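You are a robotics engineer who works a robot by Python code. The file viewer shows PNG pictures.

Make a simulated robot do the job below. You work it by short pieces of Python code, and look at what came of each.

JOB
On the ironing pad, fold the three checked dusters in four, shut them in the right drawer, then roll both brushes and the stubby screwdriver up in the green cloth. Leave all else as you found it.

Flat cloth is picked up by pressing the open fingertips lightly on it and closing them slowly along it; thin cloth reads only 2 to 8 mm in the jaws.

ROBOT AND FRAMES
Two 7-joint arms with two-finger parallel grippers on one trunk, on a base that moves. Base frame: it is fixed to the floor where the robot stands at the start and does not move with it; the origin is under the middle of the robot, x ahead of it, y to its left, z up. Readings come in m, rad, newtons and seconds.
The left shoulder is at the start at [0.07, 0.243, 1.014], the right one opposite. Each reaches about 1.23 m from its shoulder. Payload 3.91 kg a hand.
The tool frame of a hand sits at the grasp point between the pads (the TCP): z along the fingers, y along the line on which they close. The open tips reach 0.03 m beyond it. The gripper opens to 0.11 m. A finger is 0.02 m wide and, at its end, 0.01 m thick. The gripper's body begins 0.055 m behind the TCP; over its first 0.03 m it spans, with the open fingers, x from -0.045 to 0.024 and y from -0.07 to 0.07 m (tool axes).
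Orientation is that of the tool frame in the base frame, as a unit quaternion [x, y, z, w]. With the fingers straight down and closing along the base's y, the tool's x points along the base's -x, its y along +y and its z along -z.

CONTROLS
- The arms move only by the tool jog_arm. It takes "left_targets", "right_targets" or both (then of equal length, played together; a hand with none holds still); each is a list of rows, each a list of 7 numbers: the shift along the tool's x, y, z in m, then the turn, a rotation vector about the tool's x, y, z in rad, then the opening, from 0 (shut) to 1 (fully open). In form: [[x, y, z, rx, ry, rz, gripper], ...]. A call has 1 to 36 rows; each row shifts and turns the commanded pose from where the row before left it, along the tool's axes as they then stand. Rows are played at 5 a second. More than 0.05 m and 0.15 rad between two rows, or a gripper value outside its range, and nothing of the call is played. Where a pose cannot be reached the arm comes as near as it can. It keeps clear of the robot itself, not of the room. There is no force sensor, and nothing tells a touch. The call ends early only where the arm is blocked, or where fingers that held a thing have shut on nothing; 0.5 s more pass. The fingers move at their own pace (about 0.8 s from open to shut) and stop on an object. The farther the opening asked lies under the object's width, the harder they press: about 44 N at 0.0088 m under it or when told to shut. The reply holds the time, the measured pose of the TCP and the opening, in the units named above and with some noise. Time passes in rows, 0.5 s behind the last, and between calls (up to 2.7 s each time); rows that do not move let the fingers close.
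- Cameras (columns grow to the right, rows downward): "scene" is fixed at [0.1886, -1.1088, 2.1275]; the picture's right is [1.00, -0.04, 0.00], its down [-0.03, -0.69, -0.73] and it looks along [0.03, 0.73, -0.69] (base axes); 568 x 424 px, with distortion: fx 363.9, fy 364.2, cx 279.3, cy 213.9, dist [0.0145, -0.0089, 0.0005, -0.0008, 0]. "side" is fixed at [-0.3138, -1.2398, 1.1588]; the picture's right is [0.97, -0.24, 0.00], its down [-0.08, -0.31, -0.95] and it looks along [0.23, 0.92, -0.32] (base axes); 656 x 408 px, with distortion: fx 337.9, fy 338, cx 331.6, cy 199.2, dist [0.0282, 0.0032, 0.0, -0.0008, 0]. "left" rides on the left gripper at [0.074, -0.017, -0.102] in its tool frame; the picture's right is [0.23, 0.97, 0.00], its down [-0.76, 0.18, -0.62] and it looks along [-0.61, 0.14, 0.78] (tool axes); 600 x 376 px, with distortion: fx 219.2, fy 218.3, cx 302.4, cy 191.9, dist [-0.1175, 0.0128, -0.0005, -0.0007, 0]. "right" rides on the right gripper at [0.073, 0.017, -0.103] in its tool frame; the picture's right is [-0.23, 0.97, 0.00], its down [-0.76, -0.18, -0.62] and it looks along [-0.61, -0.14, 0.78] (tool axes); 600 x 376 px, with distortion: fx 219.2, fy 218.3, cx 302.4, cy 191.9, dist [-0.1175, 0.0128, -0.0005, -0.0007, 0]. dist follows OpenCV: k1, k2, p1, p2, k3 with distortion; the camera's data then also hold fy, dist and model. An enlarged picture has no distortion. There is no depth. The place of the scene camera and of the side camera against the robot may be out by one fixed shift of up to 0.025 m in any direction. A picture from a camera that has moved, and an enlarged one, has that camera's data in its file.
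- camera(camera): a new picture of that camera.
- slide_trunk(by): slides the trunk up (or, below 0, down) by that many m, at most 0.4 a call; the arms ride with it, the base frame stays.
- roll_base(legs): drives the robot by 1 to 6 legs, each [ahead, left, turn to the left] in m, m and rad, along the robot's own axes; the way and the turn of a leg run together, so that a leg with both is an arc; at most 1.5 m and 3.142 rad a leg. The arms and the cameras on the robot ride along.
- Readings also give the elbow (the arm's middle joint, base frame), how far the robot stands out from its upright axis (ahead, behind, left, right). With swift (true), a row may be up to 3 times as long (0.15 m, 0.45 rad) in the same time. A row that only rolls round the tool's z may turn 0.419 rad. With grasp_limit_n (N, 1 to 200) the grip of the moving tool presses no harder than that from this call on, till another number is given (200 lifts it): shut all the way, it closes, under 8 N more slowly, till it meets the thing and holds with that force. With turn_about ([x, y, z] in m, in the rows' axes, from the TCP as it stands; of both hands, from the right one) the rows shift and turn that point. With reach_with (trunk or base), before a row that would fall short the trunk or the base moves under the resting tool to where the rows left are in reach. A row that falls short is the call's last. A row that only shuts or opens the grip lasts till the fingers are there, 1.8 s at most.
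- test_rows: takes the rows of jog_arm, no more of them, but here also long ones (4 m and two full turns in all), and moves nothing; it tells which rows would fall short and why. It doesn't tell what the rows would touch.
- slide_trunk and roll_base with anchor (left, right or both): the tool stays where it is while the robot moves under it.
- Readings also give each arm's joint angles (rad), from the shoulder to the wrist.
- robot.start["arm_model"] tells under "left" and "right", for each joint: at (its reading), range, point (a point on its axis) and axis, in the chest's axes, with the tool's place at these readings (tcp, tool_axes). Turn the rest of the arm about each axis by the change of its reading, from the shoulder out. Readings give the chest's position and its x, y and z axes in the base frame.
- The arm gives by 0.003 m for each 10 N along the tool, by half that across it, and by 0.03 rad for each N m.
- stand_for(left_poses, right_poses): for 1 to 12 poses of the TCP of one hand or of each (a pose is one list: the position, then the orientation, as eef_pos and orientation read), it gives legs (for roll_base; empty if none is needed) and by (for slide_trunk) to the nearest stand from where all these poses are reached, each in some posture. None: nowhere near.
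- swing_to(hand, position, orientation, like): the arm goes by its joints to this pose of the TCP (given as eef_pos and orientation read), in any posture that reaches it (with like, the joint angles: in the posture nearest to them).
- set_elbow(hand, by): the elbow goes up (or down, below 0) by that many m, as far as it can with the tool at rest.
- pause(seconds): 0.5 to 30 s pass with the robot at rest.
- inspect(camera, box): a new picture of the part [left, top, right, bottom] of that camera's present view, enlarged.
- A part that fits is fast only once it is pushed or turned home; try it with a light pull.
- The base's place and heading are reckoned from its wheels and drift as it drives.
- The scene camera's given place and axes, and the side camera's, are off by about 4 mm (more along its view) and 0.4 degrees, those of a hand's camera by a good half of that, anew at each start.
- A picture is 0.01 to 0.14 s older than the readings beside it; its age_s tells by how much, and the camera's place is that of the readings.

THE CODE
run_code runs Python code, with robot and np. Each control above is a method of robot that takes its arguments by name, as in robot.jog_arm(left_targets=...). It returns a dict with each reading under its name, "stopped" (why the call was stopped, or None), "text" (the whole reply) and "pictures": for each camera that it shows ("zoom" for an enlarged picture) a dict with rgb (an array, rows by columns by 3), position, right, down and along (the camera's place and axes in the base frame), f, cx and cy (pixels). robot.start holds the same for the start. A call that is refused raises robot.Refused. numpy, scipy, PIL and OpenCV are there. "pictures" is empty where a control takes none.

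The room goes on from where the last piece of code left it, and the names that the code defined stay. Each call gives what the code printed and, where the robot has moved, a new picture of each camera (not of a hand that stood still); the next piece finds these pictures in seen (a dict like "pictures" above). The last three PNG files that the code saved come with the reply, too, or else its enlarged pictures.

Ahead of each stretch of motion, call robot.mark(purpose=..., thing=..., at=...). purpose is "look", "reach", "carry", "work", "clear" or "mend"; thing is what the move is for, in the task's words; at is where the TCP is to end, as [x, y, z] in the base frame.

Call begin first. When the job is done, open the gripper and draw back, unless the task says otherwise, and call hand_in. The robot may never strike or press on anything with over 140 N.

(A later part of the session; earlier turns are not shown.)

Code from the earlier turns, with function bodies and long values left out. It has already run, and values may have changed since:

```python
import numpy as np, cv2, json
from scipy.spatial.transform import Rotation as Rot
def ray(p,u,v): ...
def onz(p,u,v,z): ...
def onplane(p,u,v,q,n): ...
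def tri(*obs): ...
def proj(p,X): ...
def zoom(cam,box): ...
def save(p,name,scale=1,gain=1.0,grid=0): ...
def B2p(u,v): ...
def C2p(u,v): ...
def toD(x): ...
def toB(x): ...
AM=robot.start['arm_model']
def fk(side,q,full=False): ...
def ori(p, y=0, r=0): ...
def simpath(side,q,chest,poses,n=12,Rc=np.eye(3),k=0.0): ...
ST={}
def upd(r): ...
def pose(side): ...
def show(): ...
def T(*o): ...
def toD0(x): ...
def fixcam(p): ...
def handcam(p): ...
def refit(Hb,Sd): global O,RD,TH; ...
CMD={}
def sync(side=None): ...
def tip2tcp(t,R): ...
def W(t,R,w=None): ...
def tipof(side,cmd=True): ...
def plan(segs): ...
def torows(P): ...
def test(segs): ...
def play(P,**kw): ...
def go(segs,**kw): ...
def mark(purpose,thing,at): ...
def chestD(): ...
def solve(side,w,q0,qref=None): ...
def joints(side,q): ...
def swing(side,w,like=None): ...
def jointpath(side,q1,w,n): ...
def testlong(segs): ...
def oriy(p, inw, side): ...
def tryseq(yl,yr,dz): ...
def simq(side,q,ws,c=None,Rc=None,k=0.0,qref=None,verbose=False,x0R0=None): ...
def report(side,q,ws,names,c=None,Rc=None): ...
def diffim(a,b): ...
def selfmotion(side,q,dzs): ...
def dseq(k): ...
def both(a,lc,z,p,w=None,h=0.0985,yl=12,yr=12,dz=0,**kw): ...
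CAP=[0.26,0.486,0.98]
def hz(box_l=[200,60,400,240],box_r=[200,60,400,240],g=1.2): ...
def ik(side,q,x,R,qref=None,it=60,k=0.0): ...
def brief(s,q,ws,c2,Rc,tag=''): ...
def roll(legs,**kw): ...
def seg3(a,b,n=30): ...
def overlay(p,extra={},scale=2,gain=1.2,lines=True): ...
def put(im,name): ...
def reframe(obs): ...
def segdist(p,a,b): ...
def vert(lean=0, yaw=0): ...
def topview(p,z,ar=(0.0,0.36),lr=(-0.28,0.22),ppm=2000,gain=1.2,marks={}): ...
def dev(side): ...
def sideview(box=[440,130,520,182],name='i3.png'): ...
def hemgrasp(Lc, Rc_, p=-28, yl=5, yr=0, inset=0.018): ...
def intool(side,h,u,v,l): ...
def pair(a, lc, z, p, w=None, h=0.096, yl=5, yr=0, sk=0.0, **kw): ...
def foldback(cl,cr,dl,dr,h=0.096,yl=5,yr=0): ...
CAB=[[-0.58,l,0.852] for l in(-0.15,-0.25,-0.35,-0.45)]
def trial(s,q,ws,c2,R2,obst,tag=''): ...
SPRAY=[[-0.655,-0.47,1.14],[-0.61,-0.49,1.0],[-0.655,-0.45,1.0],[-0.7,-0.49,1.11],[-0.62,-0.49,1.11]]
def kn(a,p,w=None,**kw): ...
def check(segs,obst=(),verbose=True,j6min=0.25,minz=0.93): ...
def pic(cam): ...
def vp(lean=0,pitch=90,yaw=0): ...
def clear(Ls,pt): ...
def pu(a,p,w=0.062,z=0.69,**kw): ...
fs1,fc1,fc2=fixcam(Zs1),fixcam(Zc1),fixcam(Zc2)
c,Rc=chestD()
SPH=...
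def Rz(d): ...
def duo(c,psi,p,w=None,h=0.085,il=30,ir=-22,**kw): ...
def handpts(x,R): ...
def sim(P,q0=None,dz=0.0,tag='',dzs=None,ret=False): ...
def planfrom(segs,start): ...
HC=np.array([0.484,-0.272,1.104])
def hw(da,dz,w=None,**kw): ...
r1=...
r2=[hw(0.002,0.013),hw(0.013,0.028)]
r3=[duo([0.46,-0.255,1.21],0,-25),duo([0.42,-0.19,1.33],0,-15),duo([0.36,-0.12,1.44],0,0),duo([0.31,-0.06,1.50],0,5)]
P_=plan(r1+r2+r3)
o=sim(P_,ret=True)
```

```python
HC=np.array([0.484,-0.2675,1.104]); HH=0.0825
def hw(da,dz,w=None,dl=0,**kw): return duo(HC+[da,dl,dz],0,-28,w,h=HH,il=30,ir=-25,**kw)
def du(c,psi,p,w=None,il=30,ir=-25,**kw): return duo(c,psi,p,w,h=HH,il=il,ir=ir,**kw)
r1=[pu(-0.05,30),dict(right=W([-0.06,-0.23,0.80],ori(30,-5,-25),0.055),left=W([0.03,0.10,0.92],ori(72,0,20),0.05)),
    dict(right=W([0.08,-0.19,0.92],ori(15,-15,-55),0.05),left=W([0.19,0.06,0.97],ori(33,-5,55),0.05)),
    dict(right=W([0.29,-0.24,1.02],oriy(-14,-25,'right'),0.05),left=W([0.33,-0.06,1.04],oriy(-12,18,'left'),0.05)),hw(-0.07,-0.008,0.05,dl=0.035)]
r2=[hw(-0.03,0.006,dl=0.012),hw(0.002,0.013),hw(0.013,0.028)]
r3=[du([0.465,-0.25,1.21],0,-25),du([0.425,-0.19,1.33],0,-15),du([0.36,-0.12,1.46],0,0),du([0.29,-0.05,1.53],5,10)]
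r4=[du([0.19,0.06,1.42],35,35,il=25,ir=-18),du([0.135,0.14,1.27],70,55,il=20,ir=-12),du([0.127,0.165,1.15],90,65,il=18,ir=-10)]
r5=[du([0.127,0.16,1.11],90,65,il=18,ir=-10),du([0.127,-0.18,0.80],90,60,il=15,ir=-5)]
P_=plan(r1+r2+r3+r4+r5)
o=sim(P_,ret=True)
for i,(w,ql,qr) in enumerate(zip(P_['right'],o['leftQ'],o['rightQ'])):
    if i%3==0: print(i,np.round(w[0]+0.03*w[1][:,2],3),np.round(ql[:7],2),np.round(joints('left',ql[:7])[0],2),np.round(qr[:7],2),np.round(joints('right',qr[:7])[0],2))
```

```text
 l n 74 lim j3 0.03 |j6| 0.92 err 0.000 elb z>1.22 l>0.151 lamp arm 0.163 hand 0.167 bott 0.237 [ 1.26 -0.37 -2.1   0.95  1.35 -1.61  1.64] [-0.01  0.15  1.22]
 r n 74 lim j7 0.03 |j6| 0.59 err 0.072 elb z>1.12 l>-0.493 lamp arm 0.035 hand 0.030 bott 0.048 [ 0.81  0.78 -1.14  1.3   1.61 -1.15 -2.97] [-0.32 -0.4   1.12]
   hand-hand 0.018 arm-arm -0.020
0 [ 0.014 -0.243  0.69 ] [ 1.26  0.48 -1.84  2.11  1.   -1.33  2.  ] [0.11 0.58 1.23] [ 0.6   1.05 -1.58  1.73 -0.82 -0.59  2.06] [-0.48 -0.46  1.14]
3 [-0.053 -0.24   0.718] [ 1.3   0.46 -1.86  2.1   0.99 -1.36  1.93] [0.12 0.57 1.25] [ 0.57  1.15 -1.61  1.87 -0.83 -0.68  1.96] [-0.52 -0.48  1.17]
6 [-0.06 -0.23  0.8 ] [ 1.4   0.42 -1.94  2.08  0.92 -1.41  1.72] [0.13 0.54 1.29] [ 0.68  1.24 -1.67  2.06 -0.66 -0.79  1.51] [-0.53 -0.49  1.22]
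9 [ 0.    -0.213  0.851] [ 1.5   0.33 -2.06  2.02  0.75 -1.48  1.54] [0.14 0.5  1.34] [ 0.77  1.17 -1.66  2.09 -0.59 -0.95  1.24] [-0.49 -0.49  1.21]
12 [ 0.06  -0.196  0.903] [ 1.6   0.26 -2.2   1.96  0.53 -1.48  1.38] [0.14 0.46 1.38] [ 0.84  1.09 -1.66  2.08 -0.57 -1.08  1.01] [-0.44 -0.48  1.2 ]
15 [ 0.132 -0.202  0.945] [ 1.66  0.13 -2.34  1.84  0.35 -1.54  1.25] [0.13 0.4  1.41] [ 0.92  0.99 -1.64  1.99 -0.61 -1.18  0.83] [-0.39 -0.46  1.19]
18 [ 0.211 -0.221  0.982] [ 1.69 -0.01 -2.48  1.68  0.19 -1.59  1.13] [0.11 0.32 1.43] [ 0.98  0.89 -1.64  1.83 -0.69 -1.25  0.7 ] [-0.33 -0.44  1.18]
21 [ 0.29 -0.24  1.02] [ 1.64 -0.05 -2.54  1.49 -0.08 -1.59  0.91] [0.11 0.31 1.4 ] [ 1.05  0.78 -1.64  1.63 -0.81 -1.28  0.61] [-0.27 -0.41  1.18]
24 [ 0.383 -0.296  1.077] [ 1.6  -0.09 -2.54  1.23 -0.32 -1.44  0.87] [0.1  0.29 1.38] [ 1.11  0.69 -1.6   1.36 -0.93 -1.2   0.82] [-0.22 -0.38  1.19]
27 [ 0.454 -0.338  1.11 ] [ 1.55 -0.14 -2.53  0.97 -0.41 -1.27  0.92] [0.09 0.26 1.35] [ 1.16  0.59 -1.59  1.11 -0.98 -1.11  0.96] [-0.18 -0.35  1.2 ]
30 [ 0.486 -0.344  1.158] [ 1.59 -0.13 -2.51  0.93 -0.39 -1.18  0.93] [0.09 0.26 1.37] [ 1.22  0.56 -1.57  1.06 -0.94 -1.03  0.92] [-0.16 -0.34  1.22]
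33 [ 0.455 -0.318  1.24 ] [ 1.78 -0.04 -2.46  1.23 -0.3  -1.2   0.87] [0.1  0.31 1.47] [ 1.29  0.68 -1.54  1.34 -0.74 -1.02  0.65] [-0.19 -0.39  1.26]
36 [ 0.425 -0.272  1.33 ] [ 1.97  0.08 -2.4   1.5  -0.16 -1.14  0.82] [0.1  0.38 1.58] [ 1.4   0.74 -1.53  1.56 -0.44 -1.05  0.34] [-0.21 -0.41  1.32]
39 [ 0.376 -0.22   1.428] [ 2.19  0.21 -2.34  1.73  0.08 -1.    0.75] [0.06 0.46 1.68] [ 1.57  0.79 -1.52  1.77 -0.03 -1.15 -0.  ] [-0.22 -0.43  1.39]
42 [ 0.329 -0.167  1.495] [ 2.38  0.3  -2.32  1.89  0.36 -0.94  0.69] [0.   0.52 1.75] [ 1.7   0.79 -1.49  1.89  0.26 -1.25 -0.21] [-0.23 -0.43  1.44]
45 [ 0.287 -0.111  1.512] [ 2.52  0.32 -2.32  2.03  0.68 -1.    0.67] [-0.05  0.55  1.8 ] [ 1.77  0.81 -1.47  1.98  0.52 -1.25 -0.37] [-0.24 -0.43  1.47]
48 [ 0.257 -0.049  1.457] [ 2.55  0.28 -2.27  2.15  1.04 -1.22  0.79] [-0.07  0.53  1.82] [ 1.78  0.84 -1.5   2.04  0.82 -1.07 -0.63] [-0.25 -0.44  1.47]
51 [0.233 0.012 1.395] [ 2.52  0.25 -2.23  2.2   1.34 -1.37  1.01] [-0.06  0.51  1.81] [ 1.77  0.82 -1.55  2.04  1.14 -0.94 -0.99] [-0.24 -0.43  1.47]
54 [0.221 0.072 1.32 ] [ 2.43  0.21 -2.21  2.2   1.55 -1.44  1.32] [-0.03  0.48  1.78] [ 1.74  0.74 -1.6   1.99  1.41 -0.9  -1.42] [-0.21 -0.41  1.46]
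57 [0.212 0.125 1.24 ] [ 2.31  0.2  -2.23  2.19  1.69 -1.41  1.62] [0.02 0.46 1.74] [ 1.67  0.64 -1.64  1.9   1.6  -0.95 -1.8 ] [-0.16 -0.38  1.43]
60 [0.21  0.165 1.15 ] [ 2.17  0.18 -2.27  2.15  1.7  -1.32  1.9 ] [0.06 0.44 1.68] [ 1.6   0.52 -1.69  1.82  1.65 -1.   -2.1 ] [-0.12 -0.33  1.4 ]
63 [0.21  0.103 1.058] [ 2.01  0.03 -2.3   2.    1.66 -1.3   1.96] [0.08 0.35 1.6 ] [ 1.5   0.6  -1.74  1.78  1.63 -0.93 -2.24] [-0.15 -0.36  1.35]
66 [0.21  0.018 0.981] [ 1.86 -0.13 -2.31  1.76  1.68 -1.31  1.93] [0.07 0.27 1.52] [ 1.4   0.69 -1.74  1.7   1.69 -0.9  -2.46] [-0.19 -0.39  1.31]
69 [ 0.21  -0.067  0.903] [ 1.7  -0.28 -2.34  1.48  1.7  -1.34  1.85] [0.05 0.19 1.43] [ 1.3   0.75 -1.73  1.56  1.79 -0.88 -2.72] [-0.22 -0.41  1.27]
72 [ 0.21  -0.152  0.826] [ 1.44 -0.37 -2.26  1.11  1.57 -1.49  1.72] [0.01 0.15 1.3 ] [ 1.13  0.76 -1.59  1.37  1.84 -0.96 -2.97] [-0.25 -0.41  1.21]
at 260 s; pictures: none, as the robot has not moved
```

```python
r3=[du([0.465,-0.25,1.21],0,-25),du([0.425,-0.19,1.33],0,-15),du([0.36,-0.13,1.46],0,0),du([0.29,-0.09,1.52],-5,12,il=28,ir=-22)]
r4=[du([0.20,-0.11,1.41],-35,45,il=22,ir=-15),du([0.145,-0.17,1.27],-70,68,il=18,ir=-10),du([0.143,-0.21,1.15],-90,78,il=16,ir=-8)]
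r5=[du([0.143,-0.205,1.11],-90,78,il=16,ir=-8),du([0.143,0.135,0.80],-90,62,il=14,ir=-5)]
P_=plan(r1+r2+r3+r4+r5)
for de in (0,-0.08,-0.15):
    q0={s:np.array(ST[s+'_joint angles']) for s in('left','right')}
    if de: q0['left']=selfmotion('left',q0['left'],de)[-1,:7]
    o=sim(P_,q0=q0,ret=True,tag=str(de))
for i,(w,ql,qr) in enumerate(zip(P_['right'],o['leftQ'],o['rightQ'])):
    if i%3==0: print(i,np.round(w[0]+0.03*w[1][:,2],3),np.round(ql[:7],2),np.round(joints('left',ql[:7])[0],2),np.round(qr[:7],2),np.round(joints('right',qr[:7])[0],2))
```

```text
0 l n 72 lim j3 0.03 |j6| 0.06 err 0.000 elb z>1.23 l>0.248 lamp arm 0.220 hand 0.116 bott 0.111 [ 1.34  0.55 -2.01  1.45  2.04 -0.7  -2.38] [0.11 0.62 1.27]
0 r n 72 lim j6 0.03 |j6| 0.59 err 0.000 elb z>1.14 l>-0.493 lamp arm 0.035 hand 0.030 bott 0.048 [ 1.16  0.26 -1.86  1.67  1.07 -1.74  1.31] [-0.08 -0.2   1.17]
   hand-hand 0.020 arm-arm 0.060
-0.08 l n 72 lim j3 0.03 |j6| 0.06 err 0.000 elb z>1.15 l>0.248 lamp arm 0.220 hand 0.116 bott 0.111 [ 1.34  0.55 -2.01  1.45  2.04 -0.7  -2.38] [0.11 0.62 1.27]
-0.08 r n 72 lim j6 0.03 |j6| 0.59 err 0.000 elb z>1.14 l>-0.493 lamp arm 0.035 hand 0.030 bott 0.048 [ 1.16  0.26 -1.86  1.67  1.07 -1.74  1.31] [-0.08 -0.2   1.17]
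   hand-hand 0.020 arm-arm 0.060
-0.15 l n 72 lim j3 0.04 |j6| 0.05 err 0.000 elb z>1.08 l>0.265 lamp arm 0.220 hand 0.116 bott 0.112 [ 1.34  0.55 -2.02  1.45  2.05 -0.7  -2.38] [0.11 0.62 1.27]
-0.15 r n 72 lim j6 0.03 |j6| 0.59 err 0.000 elb z>1.14 l>-0.493 lamp arm 0.035 hand 0.030 bott 0.048 [ 1.16  0.26 -1.86  1.67  1.07 -1.74  1.31] [-0.08 -0.2   1.17]
   hand-hand 0.020 arm-arm 0.060
0 [ 0.014 -0.243  0.69 ] [ 0.87  0.5  -1.42  2.11  0.84 -1.63  1.78] [0.03 0.61 1.08] [ 0.6   1.05 -1.58  1.73 -0.82 -0.59  2.06] [-0.48 -0.46  1.14]
3 [-0.053 -0.24   0.718] [ 0.91  0.49 -1.45  2.1   0.82 -1.65  1.7 ] [0.04 0.61 1.09] [ 0.57  1.15 -1.61  1.87 -0.83 -0.68  1.96] [-0.52 -0.48  1.17]
6 [-0.06 -0.23  0.8 ] [ 1.03  0.47 -1.55  2.08  0.74 -1.68  1.48] [0.07 0.59 1.14] [ 0.68  1.24 -1.67  2.06 -0.66 -0.79  1.51] [-0.53 -0.49  1.22]
9 [ 0.    -0.213  0.851] [ 1.17  0.43 -1.7   2.02  0.54 -1.69  1.26] [0.1  0.56 1.19] [ 0.77  1.17 -1.66  2.09 -0.59 -0.95  1.24] [-0.49 -0.49  1.21]
12 [ 0.06  -0.196  0.903] [ 1.29  0.4  -1.86  1.96  0.32 -1.63  1.06] [0.12 0.54 1.24] [ 0.84  1.09 -1.66  2.08 -0.57 -1.08  1.01] [-0.44 -0.48  1.2 ]
15 [ 0.132 -0.202  0.945] [ 1.39  0.31 -2.01  1.84  0.11 -1.61  0.91] [0.13 0.49 1.28] [ 0.92  0.99 -1.64  1.99 -0.61 -1.18  0.83] [-0.39 -0.46  1.19]
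18 [ 0.211 -0.221  0.982] [ 1.46  0.2  -2.16  1.68 -0.09 -1.6   0.8 ] [0.13 0.43 1.31] [ 0.98  0.89 -1.64  1.83 -0.69 -1.25  0.7 ] [-0.33 -0.44  1.18]
21 [ 0.29 -0.24  1.02] [ 1.52  0.09 -2.31  1.49 -0.29 -1.55  0.71] [0.13 0.37 1.34] [ 1.05  0.78 -1.64  1.63 -0.81 -1.28  0.61] [-0.27 -0.41  1.18]
24 [ 0.383 -0.296  1.077] [ 1.53 -0.01 -2.39  1.23 -0.45 -1.4   0.77] [0.11 0.32 1.34] [ 1.11  0.69 -1.6   1.36 -0.93 -1.2   0.82] [-0.22 -0.38  1.19]
27 [ 0.454 -0.338  1.11 ] [ 1.51 -0.09 -2.41  0.97 -0.51 -1.24  0.86] [0.1  0.28 1.33] [ 1.16  0.59 -1.59  1.11 -0.98 -1.11  0.96] [-0.18 -0.35  1.2 ]
30 [ 0.486 -0.344  1.158] [ 1.55 -0.09 -2.39  0.93 -0.49 -1.15  0.87] [0.1  0.28 1.35] [ 1.22  0.56 -1.57  1.06 -0.94 -1.03  0.92] [-0.16 -0.34  1.22]
33 [ 0.455 -0.318  1.24 ] [ 1.73  0.02 -2.34  1.23 -0.38 -1.17  0.78] [0.12 0.34 1.45] [ 1.29  0.68 -1.54  1.34 -0.74 -1.02  0.65] [-0.19 -0.39  1.26]
36 [ 0.425 -0.272  1.33 ] [ 1.9   0.15 -2.28  1.5  -0.22 -1.12  0.71] [0.11 0.41 1.54] [ 1.4   0.74 -1.53  1.56 -0.44 -1.05  0.34] [-0.21 -0.41  1.32]
39 [ 0.376 -0.228  1.428] [ 2.1   0.27 -2.22  1.72  0.07 -1.01  0.62] [0.08 0.48 1.64] [ 1.57  0.79 -1.52  1.76 -0.03 -1.14 -0.  ] [-0.23 -0.43  1.39]
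42 [ 0.309 -0.186  1.5  ] [ 2.29  0.37 -2.19  1.87  0.4  -0.86  0.53] [0.03 0.55 1.72] [ 1.72  0.81 -1.49  1.91  0.33 -1.34 -0.24] [-0.24 -0.43  1.45]
45 [ 0.239 -0.174  1.483] [ 2.39  0.38 -2.24  1.89  0.72 -0.56  0.36] [-0.    0.56  1.75] [ 1.77  0.81 -1.47  1.99  0.62 -1.63 -0.26] [-0.24 -0.43  1.47]
48 [ 0.174 -0.177  1.428] [ 2.54  0.18 -2.53  1.82  1.82 -0.05 -0.5 ] [-0.07  0.48  1.82] [ 1.75  0.81 -1.44  2.02  0.87 -1.9  -0.17] [-0.24 -0.43  1.46]
51 [ 0.119 -0.186  1.354] [ 2.09  0.36 -2.02  1.64  2.08 -0.62 -1.2 ] [0.08 0.53 1.63] [ 1.79  0.84 -1.56  2.02  1.18 -1.98  0.15] [-0.25 -0.44  1.47]
54 [ 0.067 -0.198  1.27 ] [ 1.88  0.2  -1.89  1.37  2.25 -0.99 -1.63] [0.12 0.43 1.54] [ 1.7   0.9  -1.57  2.01  1.43 -1.97  0.47] [-0.28 -0.46  1.44]
57 [ 0.062 -0.207  1.18 ] [ 1.75  0.01 -1.91  1.1   2.25 -1.19 -1.91] [0.11 0.33 1.48] [ 1.58  0.94 -1.58  1.97  1.47 -1.84  0.68] [-0.3  -0.47  1.39]
60 [ 0.06  -0.177  1.084] [ 1.66  0.01 -1.95  1.09  2.2  -1.16 -2.02] [0.11 0.32 1.42] [ 1.47  0.91 -1.63  1.97  1.4  -1.74  0.82] [-0.28 -0.46  1.35]
63 [ 0.06  -0.092  1.007] [ 1.6   0.18 -1.99  1.28  2.13 -0.99 -2.04] [0.14 0.41 1.39] [ 1.39  0.75 -1.69  1.97  1.29 -1.72  1.  ] [-0.21 -0.41  1.31]
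66 [ 0.06  -0.007  0.929] [ 1.53  0.33 -2.03  1.4   2.07 -0.85 -2.12] [0.14 0.49 1.35] [ 1.31  0.58 -1.76  1.91  1.19 -1.73  1.15] [-0.15 -0.35  1.26]
69 [0.06  0.078 0.852] [ 1.43  0.46 -2.04  1.45  2.04 -0.74 -2.25] [0.13 0.57 1.3 ] [ 1.22  0.39 -1.82  1.79  1.11 -1.74  1.26] [-0.11 -0.27  1.2 ]
at 260 s; pictures: none, as the robot has not moved
```

```python
r3=[du([0.465,-0.25,1.21],0,-25),du([0.425,-0.19,1.33],0,-15),du([0.365,-0.13,1.45],0,-3,il=24,ir=-22),du([0.29,-0.09,1.51],0,10,il=16,ir=-18)]
r4=[du([0.19,-0.09,1.37],0,45,il=12,ir=-8),du([0.15,-0.14,1.23],-25,80,il=10,ir=-4),du([0.143,-0.21,1.15],-90,88,il=10,ir=-3)]
r5=[du([0.143,-0.205,1.11],-90,88,il=10,ir=-3),du([0.143,0.135,0.80],-90,68,il=10,ir=-3)]
P_=plan(r1+r2+r3+r4+r5)
for de in (0,-0.2):
    q0={s:np.array(ST[s+'_joint angles']) for s in('left','right')}
    if de: q0['left']=selfmotion('left',q0['left'],de)[-1,:7]
    o=sim(P_,q0=q0,ret=True,tag=str(de))
for i,(w,ql,qr) in enumerate(zip(P_['right'],o['leftQ'],o['rightQ'])):
    if i%3==0 and i>36: print(i,np.round(w[0]+0.03*w[1][:,2],3),np.round(ql[:7],2),np.round(joints('left',ql[:7])[0],2),np.round(qr[:7],2),np.round(joints('right',qr[:7])[0],2))
```

```text
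0 l n 77 lim j3 0.03 |j6| 0.76 err 0.000 elb z>1.23 l>0.248 lamp arm 0.190 hand 0.114 bott 0.125 [ 1.32  0.55 -1.96  1.48  1.78 -0.76 -2.14] [0.11 0.62 1.26]
0 r n 77 lim j6 0.40 |j6| 0.59 err 0.000 elb z>1.14 l>-0.493 lamp arm 0.035 hand 0.030 bott 0.048 [ 1.23  0.29 -1.93  1.72  1.11 -1.58  1.33] [-0.08 -0.22  1.2 ]
   hand-hand 0.012 arm-arm 0.058
-0.2 l n 77 lim j6 0.25 |j6| 0.86 err 0.000 elb z>1.03 l>0.266 lamp arm 0.190 hand 0.114 bott 0.112 [ 1.22  0.58 -1.8   1.48  1.67 -0.86 -2.12] [0.09 0.63 1.22]
-0.2 r n 77 lim j6 0.40 |j6| 0.59 err 0.000 elb z>1.14 l>-0.493 lamp arm 0.035 hand 0.030 bott 0.048 [ 1.23  0.29 -1.93  1.72  1.11 -1.58  1.33] [-0.08 -0.22  1.2 ]
   hand-hand 0.012 arm-arm 0.058
39 [ 0.38  -0.228  1.42 ] [ 1.99  0.3  -2.09  1.7   0.05 -1.12  0.47] [0.1  0.49 1.59] [ 1.55  0.8  -1.52  1.75 -0.1  -1.09  0.05] [-0.23 -0.43  1.38]
42 [ 0.315 -0.186  1.49 ] [ 2.14  0.35 -2.01  1.86  0.46 -1.22  0.35] [0.07 0.53 1.66] [ 1.71  0.86 -1.51  1.92  0.3  -1.17 -0.21] [-0.26 -0.45  1.44]
45 [ 0.25  -0.172  1.454] [ 2.16  0.36 -1.93  1.93  0.84 -1.29  0.31] [0.06 0.53 1.67] [ 1.78  0.93 -1.52  2.02  0.71 -1.22 -0.43] [-0.3  -0.46  1.46]
48 [ 0.19  -0.172  1.37 ] [ 2.08  0.36 -1.87  1.95  1.15 -1.29  0.31] [0.08 0.52 1.64] [ 1.78  0.99 -1.56  2.06  1.08 -1.28 -0.63] [-0.33 -0.48  1.46]
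51 [ 0.153 -0.194  1.3  ] [ 1.96  0.35 -1.83  1.83  1.42 -1.17 -0.04] [0.11 0.51 1.58] [ 1.76  0.99 -1.59  2.02  1.28 -1.45 -0.53] [-0.32 -0.48  1.45]
54 [ 0.115 -0.215  1.23 ] [ 1.82  0.3  -1.78  1.65  1.71 -1.18 -0.43] [0.13 0.48 1.51] [ 1.71  0.98 -1.63  1.94  1.47 -1.59 -0.43] [-0.32 -0.48  1.43]
57 [ 0.097 -0.213  1.203] [ 1.73  0.2  -1.74  1.46  1.8  -1.25 -0.91] [0.13 0.42 1.47] [ 1.68  0.99 -1.64  1.95  1.5  -1.61 -0.05] [-0.32 -0.48  1.42]
60 [ 0.079 -0.212  1.177] [ 1.67  0.07 -1.72  1.23  1.85 -1.36 -1.38] [0.12 0.35 1.44] [ 1.64  1.   -1.65  1.96  1.54 -1.61  0.32] [-0.33 -0.48  1.41]
63 [ 0.06 -0.21  1.15] [ 1.61 -0.1  -1.71  0.94  1.87 -1.5  -1.86] [0.09 0.27 1.41] [ 1.61  1.03 -1.66  1.97  1.57 -1.58  0.68] [-0.34 -0.49  1.4 ]
66 [ 0.06  -0.148  1.058] [ 1.53  0.05 -1.75  1.14  1.81 -1.34 -1.84] [0.12 0.34 1.36] [ 1.51  0.93 -1.73  2.    1.43 -1.51  0.83] [-0.29 -0.46  1.36]
69 [ 0.06  -0.063  0.981] [ 1.45  0.23 -1.77  1.34  1.74 -1.18 -1.85] [0.14 0.44 1.32] [ 1.44  0.75 -1.79  1.99  1.3  -1.51  1.03] [-0.21 -0.42  1.32]
72 [0.06  0.022 0.903] [ 1.36  0.4  -1.8   1.45  1.68 -1.04 -1.92] [0.13 0.53 1.28] [ 1.35  0.56 -1.86  1.92  1.19 -1.54  1.19] [-0.14 -0.34  1.27]
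75 [0.06  0.107 0.826] [ 1.26  0.53 -1.8   1.49  1.66 -0.9  -2.05] [0.11 0.61 1.23] [ 1.26  0.35 -1.91  1.78  1.12 -1.57  1.31] [-0.09 -0.25  1.22]
at 260 s; pictures: none, as the robot has not moved
```

```python
mark('clear','right drawer',[-0.085,-0.23,0.815])
go(r1[:2])
mark('reach','green cloth',[0.39,-0.23,1.085])
r=upd(robot.set_elbow(hand='left',by=-0.22)); show()
o=sim(plan(r1[2:]+r2+r3))
```

```text
l tcp [0.0207 0.1    0.9464] z [ 0.31  0.   -0.95] x [-0.89  0.34 -0.29] w 0.0499 elb [0.03 0.6  1.07] q [ 0.87  0.46 -1.39  2.09  0.62 -1.8   1.37]
r tcp [-0.0852 -0.2286  0.8151] z [ 0.86 -0.07 -0.5 ] x [-0.49 -0.38 -0.79] w 0.0547 elb [-0.53 -0.49  1.23] q [ 0.68  1.25 -1.67  2.08 -0.68 -0.79  1.52]
t 263.7 chest [-0.5196  0.2727  1.3869] head -14.948805169784052
 l n 37 lim j6 0.21 |j6| 1.09 err 0.000 elb z>1.09 l>0.287 lamp arm 0.258 hand 0.206 bott 0.184 [ 2.15  0.38 -1.93  1.89  0.59 -1.29  0.28] [0.07 0.54 1.66]
 r n 37 lim j4 0.42 |j6| 0.85 err 0.000 elb z>1.18 l>-0.492 lamp arm 0.034 hand 0.030 bott 0.080 [ 1.76  0.87 -1.5   1.96  0.44 -1.21 -0.29] [-0.27 -0.45  1.46]
   hand-hand 0.013 arm-arm 0.058
at 264 s; pictures: scene, right, left, side
```

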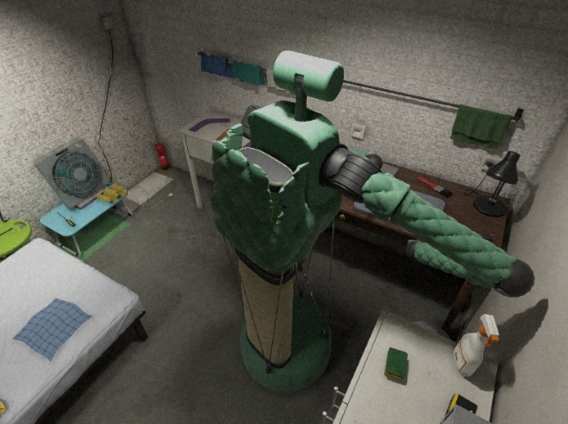

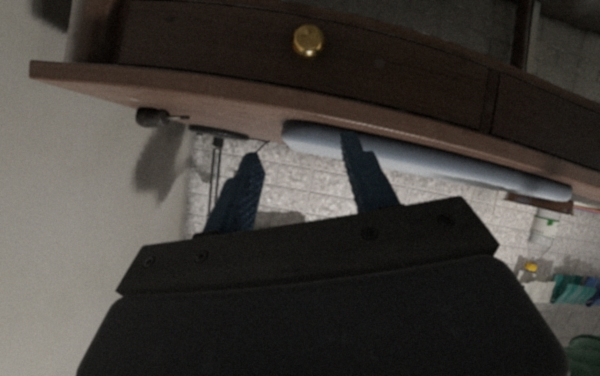

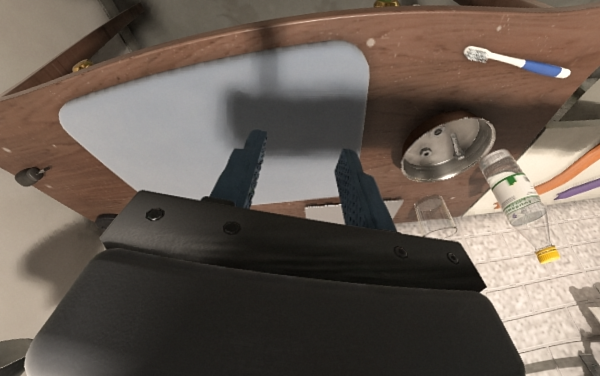

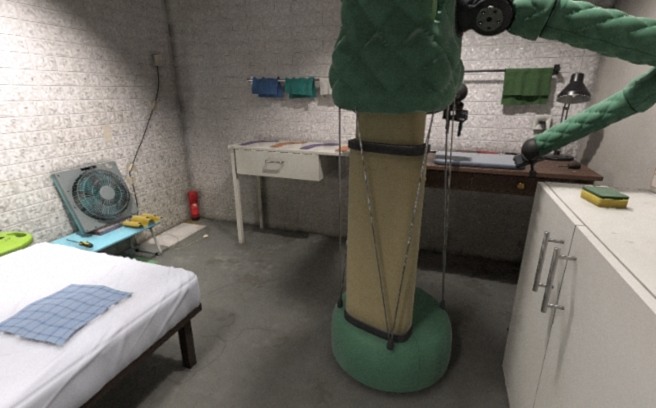

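```python
go(r1[2:4]); show()
Zs=zoom('side',[470,55,610,150]); put(np.clip(Zs['rgb']*1.3,0,255).astype(np.uint8),'a.png')
Zc=zoom('scene',[410,95,540,225]); put(np.clip(Zc['rgb']*1.5,0,255).astype(np.uint8),'b.png')
o=sim(plan(r1[4:]+r2))
```

```text
left off [ 0.0004 -0.0002 -0.0027] [ 0.0012 -0.0034  0.0039]
l tcp [ 0.3025 -0.0509  1.0314] z [ 0.93 -0.31  0.2 ] x [0.3  0.95 0.07] w 0.0499 elb [0.13 0.42 1.29] q [ 1.44  0.17 -2.16  1.52 -0.41 -1.54  0.57]
r tcp [ 0.2653 -0.2281  1.0121] z [ 0.88 -0.42  0.22] x [-0.41 -0.91 -0.1 ] w 0.0517 elb [-0.28 -0.41  1.18] q [ 1.05  0.8  -1.64  1.67 -0.82 -1.29  0.6 ]
t 267.8 chest [-0.5141  0.2714  1.3864] head -14.948805169784052
 l n 8 lim j3 0.31 |j6| 1.11 err 0.000 elb z>1.29 l>0.290 lamp arm 0.258 hand 0.206 bott 0.282 [ 1.45 -0.07 -2.25  0.84 -0.65 -1.11  0.83] [0.1  0.29 1.3 ]
 r n 8 lim j6 0.73 |j6| 1.05 err 0.000 elb z>1.18 l>-0.408 lamp arm 0.032 hand 0.030 bott 0.309 [ 1.2   0.53 -1.58  1.   -0.98 -1.05  0.99] [-0.14 -0.33  1.21]
   hand-hand 0.020 arm-arm 0.065
at 268 s; pictures: scene, right, left, side, a.png, b.png
```

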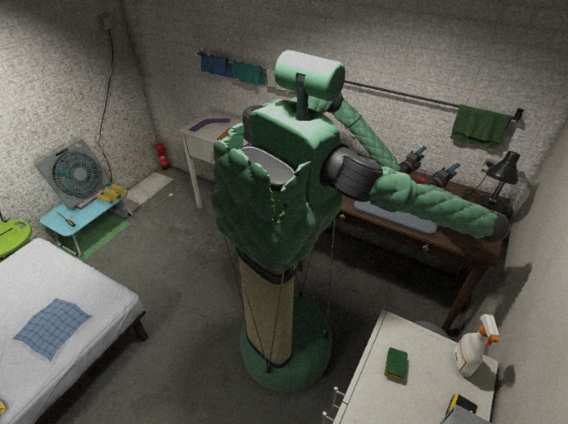

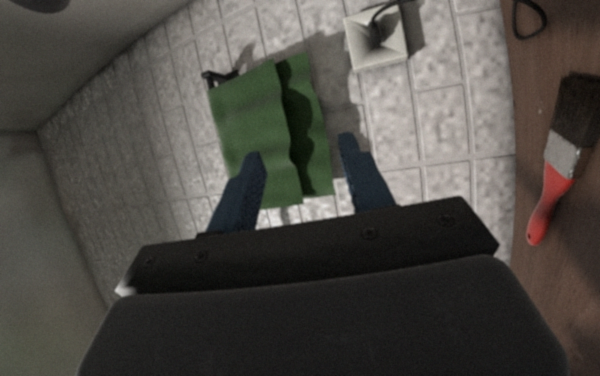

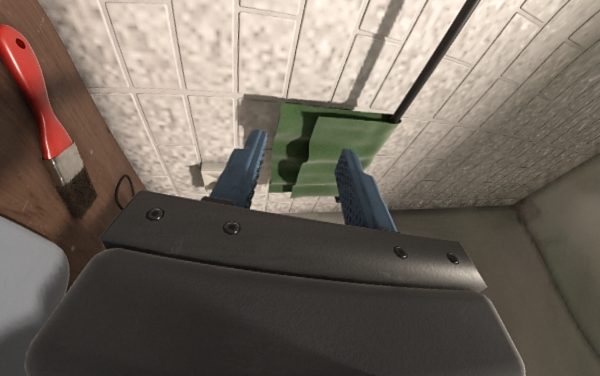

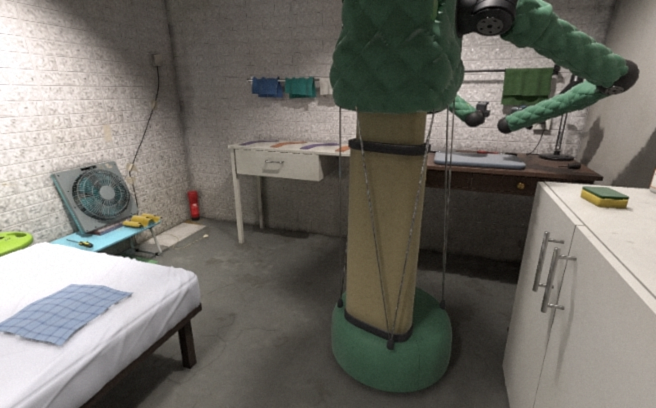

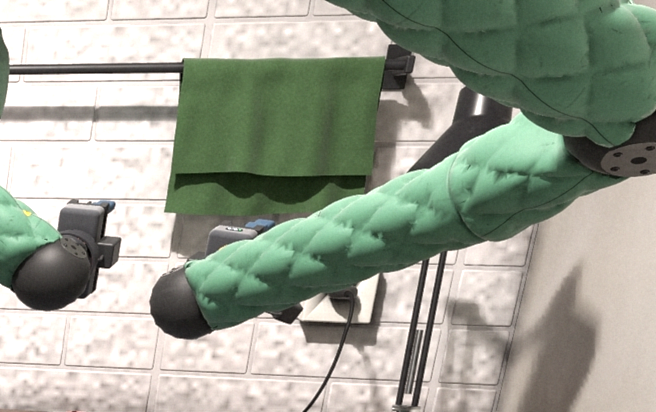

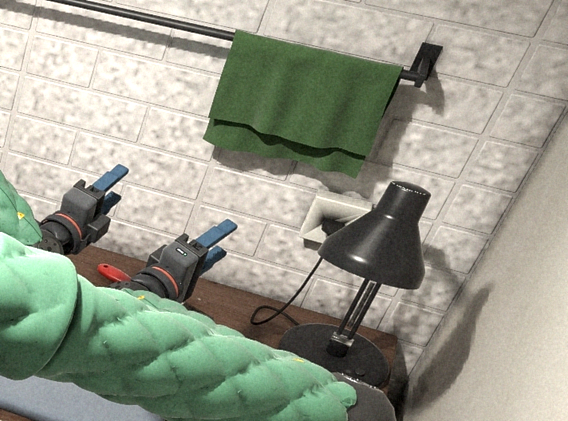

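```python
Gl=handcam(zoom('left',[245,85,425,215])); Gr=handcam(zoom('right',[190,40,400,220]))
put(Gl['rgb'],'a.png'); put(np.clip(Gr['rgb']*1.7,0,255).astype(np.uint8),'b.png')
Bl=handcam(zoom('left',[0,10,140,230])); Br=handcam(zoom('right',[490,50,600,260]))
put(np.vstack([topview(Bl,0.768,ar=(0.35,0.51),lr=(-0.30,-0.02),ppm=2600,gain=1.2),topview(Br,0.768,ar=(0.35,0.51),lr=(-0.30,-0.02),ppm=2600,gain=1.6)]),'c.png')
```

```text
at 268 s; pictures: a.png, b.png, c.png
```

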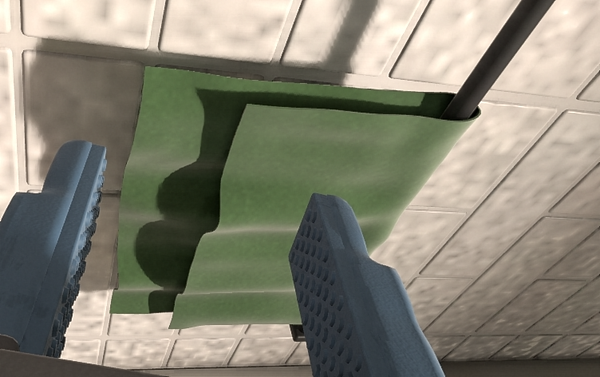

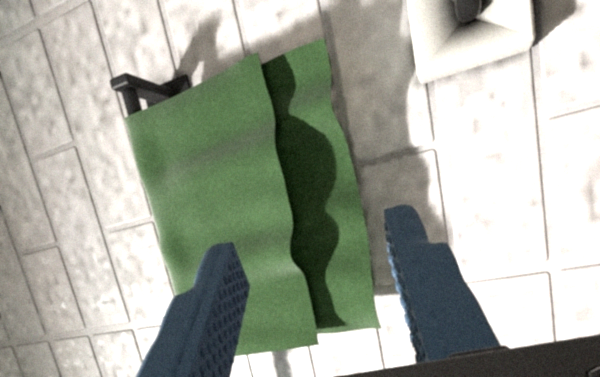

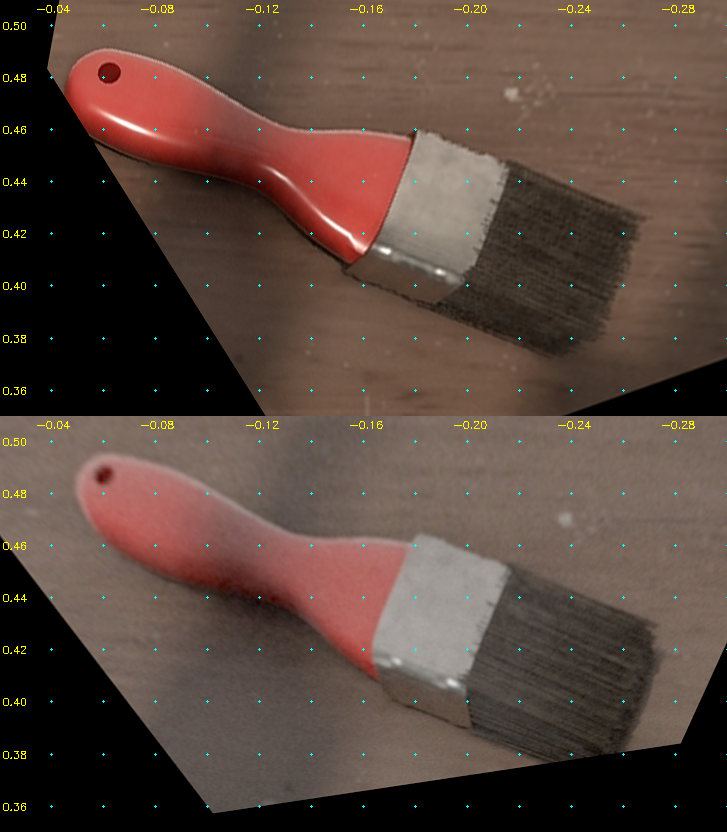

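```python
FL=tri((Gl,247,104),(Gr,317,345)); FR=tri((Gl,168,329),(Gr,259,52)); print(FL,FR)
print(tri((Gl,146,66),(Gr,378,327)),tri((Gl,110,313),(Gr,325,40)))
zh=(FL[0][2]+FR[0][2])/2
for uv in [(247,104),(236,135),(226,165),(220,200),(218,228),(203,237),(193,262),(186,290),(176,297),(168,329)]: print('L',np.round(onz(Gl,*uv,zh),3))
for uv in [(317,345),(312,310),(303,275),(291,250),(292,220),(284,180),(275,150),(276,120),(268,90),(259,52)]: print('R',np.round(onz(Gr,*uv,zh),3))
```

```text
(array([ 0.4912, -0.1465,  1.1076]), [0.0028, 0.0028]) (array([ 0.4948, -0.3929,  1.1047]), [0.0016, 0.0016])
(array([ 0.5191, -0.149 ,  1.055 ]), [0.003, 0.003]) (array([ 0.5095, -0.389 ,  1.0539]), [0.0015, 0.0015])
L [ 0.495 -0.149  1.106]
L [ 0.496 -0.171  1.106]
L [ 0.496 -0.195  1.106]
L [ 0.487 -0.216  1.106]
L [ 0.475 -0.23   1.106]
L [ 0.494 -0.262  1.106]
L [ 0.497 -0.296  1.106]
L [ 0.492 -0.326  1.106]
L [ 0.508 -0.361  1.106]
L [ 0.503 -0.405  1.106]
R [ 0.481 -0.149  1.106]
R [ 0.487 -0.181  1.106]
R [ 0.484 -0.213  1.106]
R [ 0.47  -0.237  1.106]
R [ 0.486 -0.26   1.106]
R [ 0.488 -0.293  1.106]
R [ 0.483 -0.317  1.106]
R [ 0.499 -0.342  1.106]
R [ 0.496 -0.365  1.106]
R [ 0.494 -0.393  1.106]
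at 268 s; pictures: none, as the robot has not moved
```

```python
def hw(da,dz,w=None,dl=0,**kw): return dict(left=W([0.490+da,-0.183+dl,1.107+dz],oriy(-28,31,'left'),w),right=W([0.497+da,-0.352+dl,1.105+dz],oriy(-28,-25,'right'),w),**kw)
ap=[hw(-0.075,-0.012,0.05,dl=0.036),hw(-0.03,0.005,dl=0.013),hw(0.002,0.012,n=2)]
o=sim(plan(ap+[hw(0.011,0.030),hw(0.013,0.027,0)]))
mark('reach','green cloth',[0.475,-0.255,1.12])
go(ap); show()
a_=zoom('left',[200,60,420,200])['rgb']; b_=zoom('right',[190,60,410,200])['rgb']
put(np.vstack([a_,np.clip(b_*1.6,0,255).astype(np.uint8)]),'a.png')
Zc=zoom('scene',[430,100,530,200]); put(np.clip(Zc['rgb']*1.5,0,255).astype(np.uint8),'b.png')
```

```text
l n 11 lim j3 0.30 |j6| 1.09 err 0.000 elb z>1.30 l>0.292 lamp arm 0.265 hand 0.213 bott 0.279 [ 1.46 -0.07 -2.25  0.83 -0.66 -1.09  0.85] [0.1  0.29 1.3 ]
 r n 11 lim j6 0.73 |j6| 1.03 err 0.000 elb z>1.18 l>-0.409 lamp arm 0.032 hand 0.035 bott 0.307 [ 1.21  0.51 -1.58  0.94 -0.99 -1.03  1.02] [-0.13 -0.32  1.21]
   hand-hand 0.024 arm-arm 0.065
left off [ 0.001  -0.     -0.0023] [-0.0004  0.0001 -0.002 ]
right off [ 0.0022  0.0004 -0.001 ] [-0.0009  0.0027 -0.0016]
l tcp [ 0.4703 -0.1676  1.1046] z [ 0.76 -0.52  0.4 ] x [0.46 0.86 0.24] w 0.0499 elb [0.1  0.32 1.28] q [ 1.41 -0.02 -2.13  0.9  -0.77 -1.09  0.76]
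r tcp [ 0.4772 -0.3389  1.1032] z [ 0.8  -0.42  0.42] x [-0.38 -0.91 -0.2 ] w 0.0487 elb [-0.15 -0.33  1.21] q [ 1.2   0.54 -1.58  1.   -0.99 -1.06  1.  ]
t 270.7 chest [-0.5116  0.2706  1.387 ] head -14.948805169784052
at 271 s; pictures: scene, right, left, side, a.png, b.png
```

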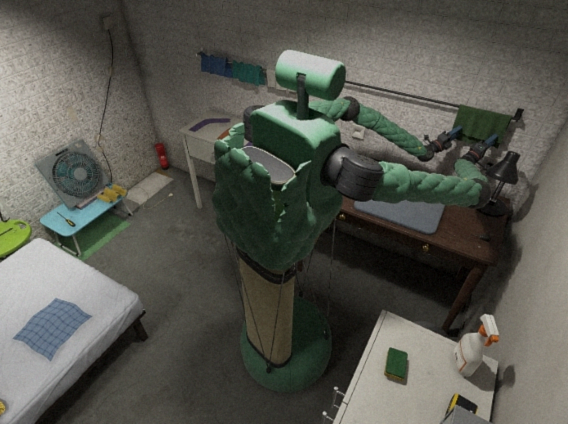

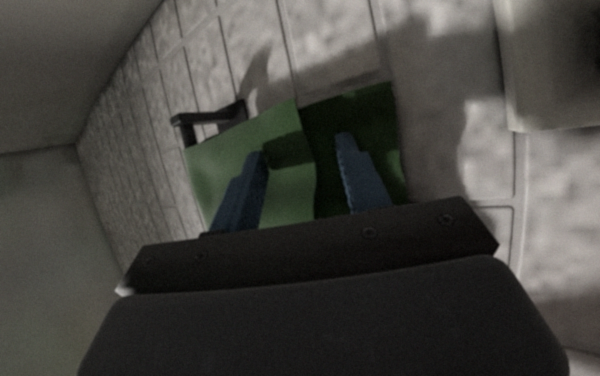

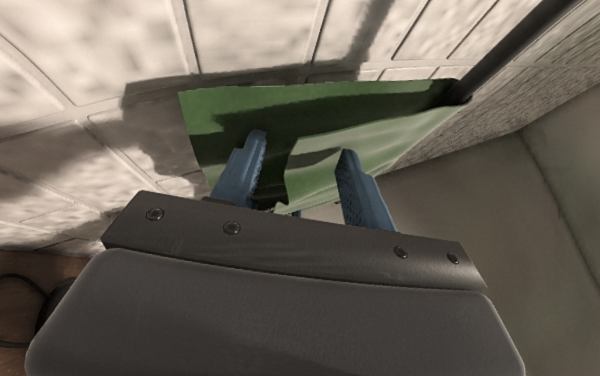

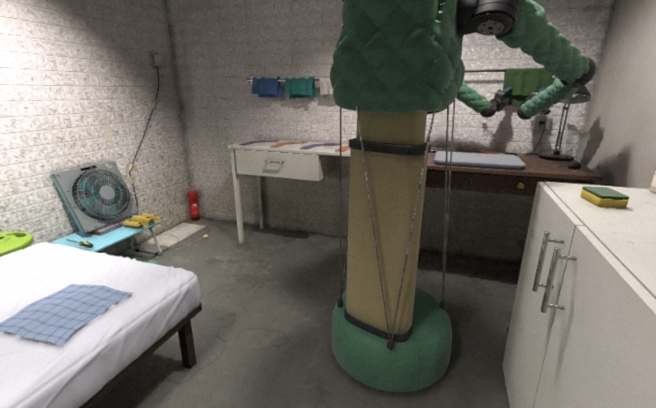

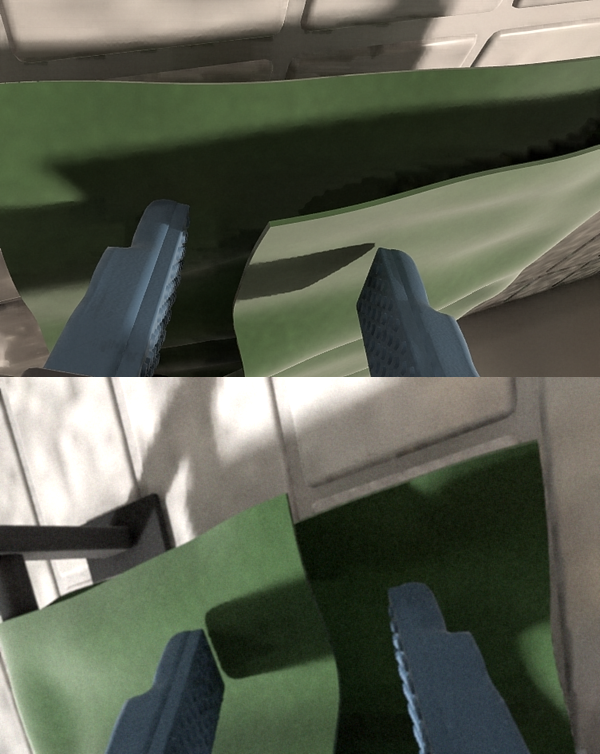

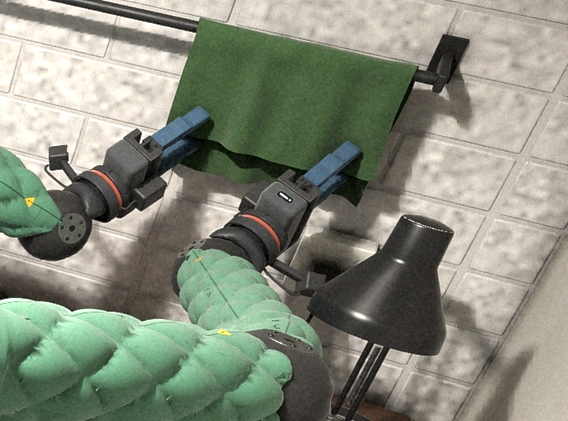

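```python
mark('work','green cloth',[0.48,-0.255,1.12])
go([hw(0.011,0.030,0.05,n=2),hw(0.013,0.028,0.012,n=3),hw(0.013,0.027,0.0,n=3)]); show()
a_=zoom('left',[200,60,420,200])['rgb']; b_=zoom('right',[190,60,410,200])['rgb']
put(np.vstack([a_,np.clip(b_*1.6,0,255).astype(np.uint8)]),'a.png')
Zc=zoom('scene',[430,100,530,200]); put(np.clip(Zc['rgb']*1.5,0,255).astype(np.uint8),'b.png')
```

```text
l tcp [ 0.4793 -0.1673  1.1207] z [ 0.76 -0.52  0.4 ] x [0.45 0.86 0.25] w 0.0019 elb [0.11 0.32 1.29] q [ 1.43 -0.01 -2.11  0.89 -0.77 -1.07  0.75]
r tcp [ 0.4874 -0.339   1.1183] z [ 0.8  -0.42  0.43] x [-0.37 -0.91 -0.2 ] w 0.0093 elb [-0.14 -0.32  1.22] q [ 1.21  0.53 -1.57  0.99 -0.99 -1.03  0.99]
t 280.2 chest [-0.5116  0.2707  1.387 ] head -14.948805169784052
at 280 s; pictures: scene, right, left, side, a.png, b.png
```

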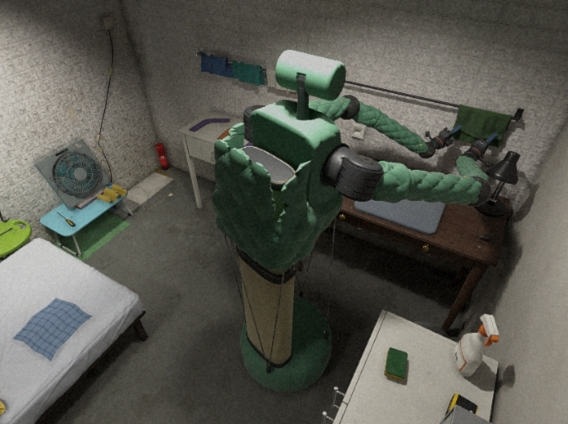

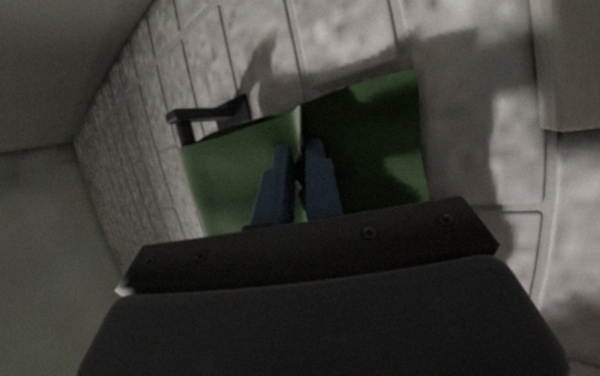

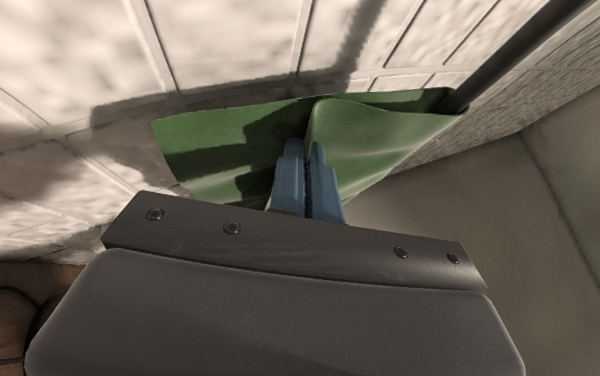

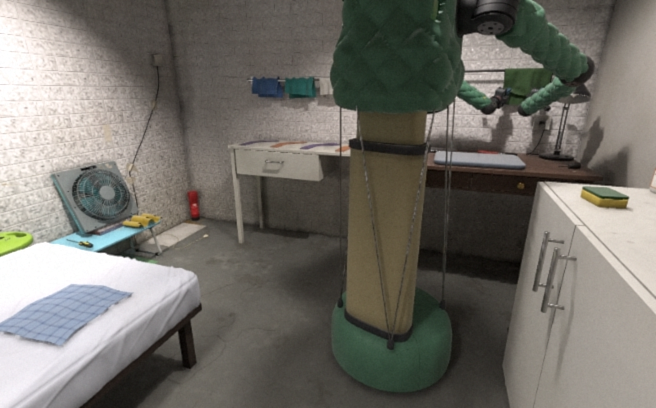

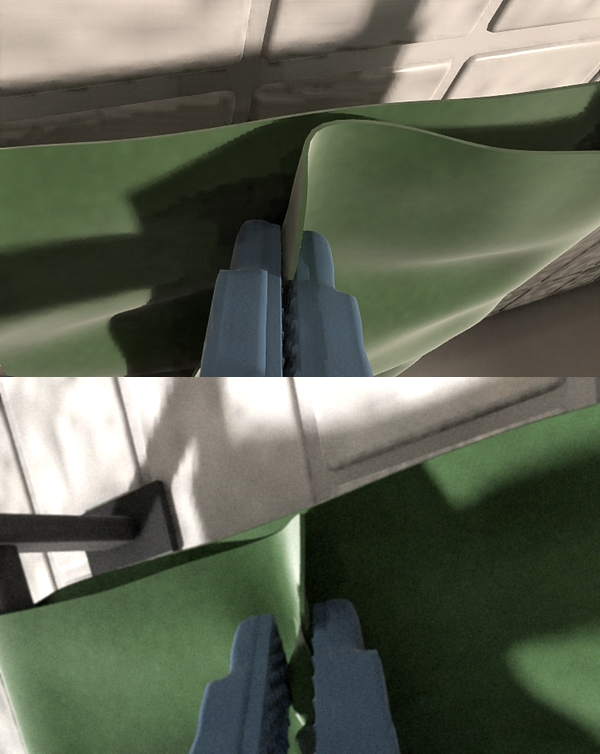

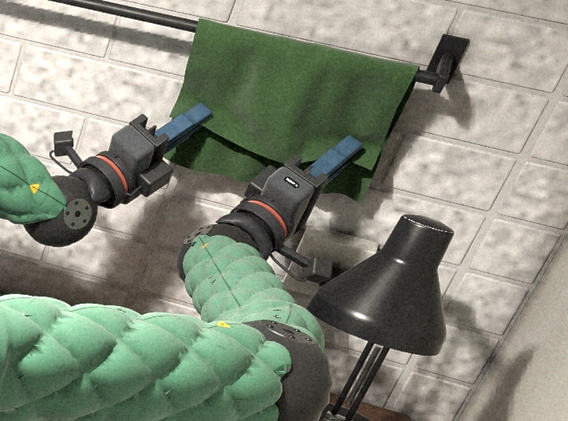

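```python
HH=0.082
r3=[du([0.47,-0.252,1.21],0,-25,il=31),du([0.43,-0.19,1.33],0,-15,il=30,ir=-22),du([0.37,-0.13,1.45],0,-3,il=26,ir=-17),du([0.30,-0.09,1.51],0,10,il=21,ir=-11)]
r4=[du([0.195,-0.09,1.37],0,45,il=15,ir=-3),du([0.15,-0.14,1.24],-25,80,il=13,ir=-1),du([0.143,-0.20,1.16],-90,88,il=12,ir=0)]
o=sim(plan(r3+r4))
mark('carry','green cloth',[0.143,0.135,0.83])
go(r3[:2]); show()
Zs=zoom('side',[470,20,610,130]); put(np.clip(Zs['rgb']*1.3,0,255).astype(np.uint8),'a.png')
Zc=zoom('scene',[410,70,540,190]); put(np.clip(Zc['rgb']*1.5,0,255).astype(np.uint8),'b.png')
```

```text
l n 34 lim j2 0.34 |j6| 1.06 err 0.000 elb z>1.30 l>0.281 lamp arm 0.223 hand 0.139 bott 0.316 [ 1.58 -0.07 -1.61  0.99  1.81 -1.56 -1.83] [0.11 0.28 1.39]
 r n 34 lim j4 0.45 |j6| 0.99 err 0.000 elb z>1.22 l>-0.491 lamp arm 0.032 hand 0.043 bott 0.342 [ 1.73  1.04 -1.77  2.03  1.58 -1.5   0.72] [-0.34 -0.49  1.42]
   hand-hand 0.021 arm-arm 0.084
left off [-0.0029  0.0009 -0.0004] [ 0.0035 -0.0063  0.0041]
l tcp [ 0.402  -0.0921  1.3229] z [ 0.84 -0.5   0.23] x [0.48 0.87 0.14] w 0.0019 elb [0.14 0.47 1.46] q [ 1.74  0.27 -1.99  1.54 -0.33 -1.08  0.44]
r tcp [ 0.403  -0.2595  1.3243] z [ 0.89 -0.37  0.24] x [-0.36 -0.93 -0.1 ] w 0.0093 elb [-0.22 -0.42  1.33] q [ 1.42  0.78 -1.54  1.61 -0.46 -1.01  0.35]
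t 282.7 chest [-0.5133  0.2722  1.3864] head -14.948805169784052
at 283 s; pictures: scene, right, left, side, a.png, b.png
```

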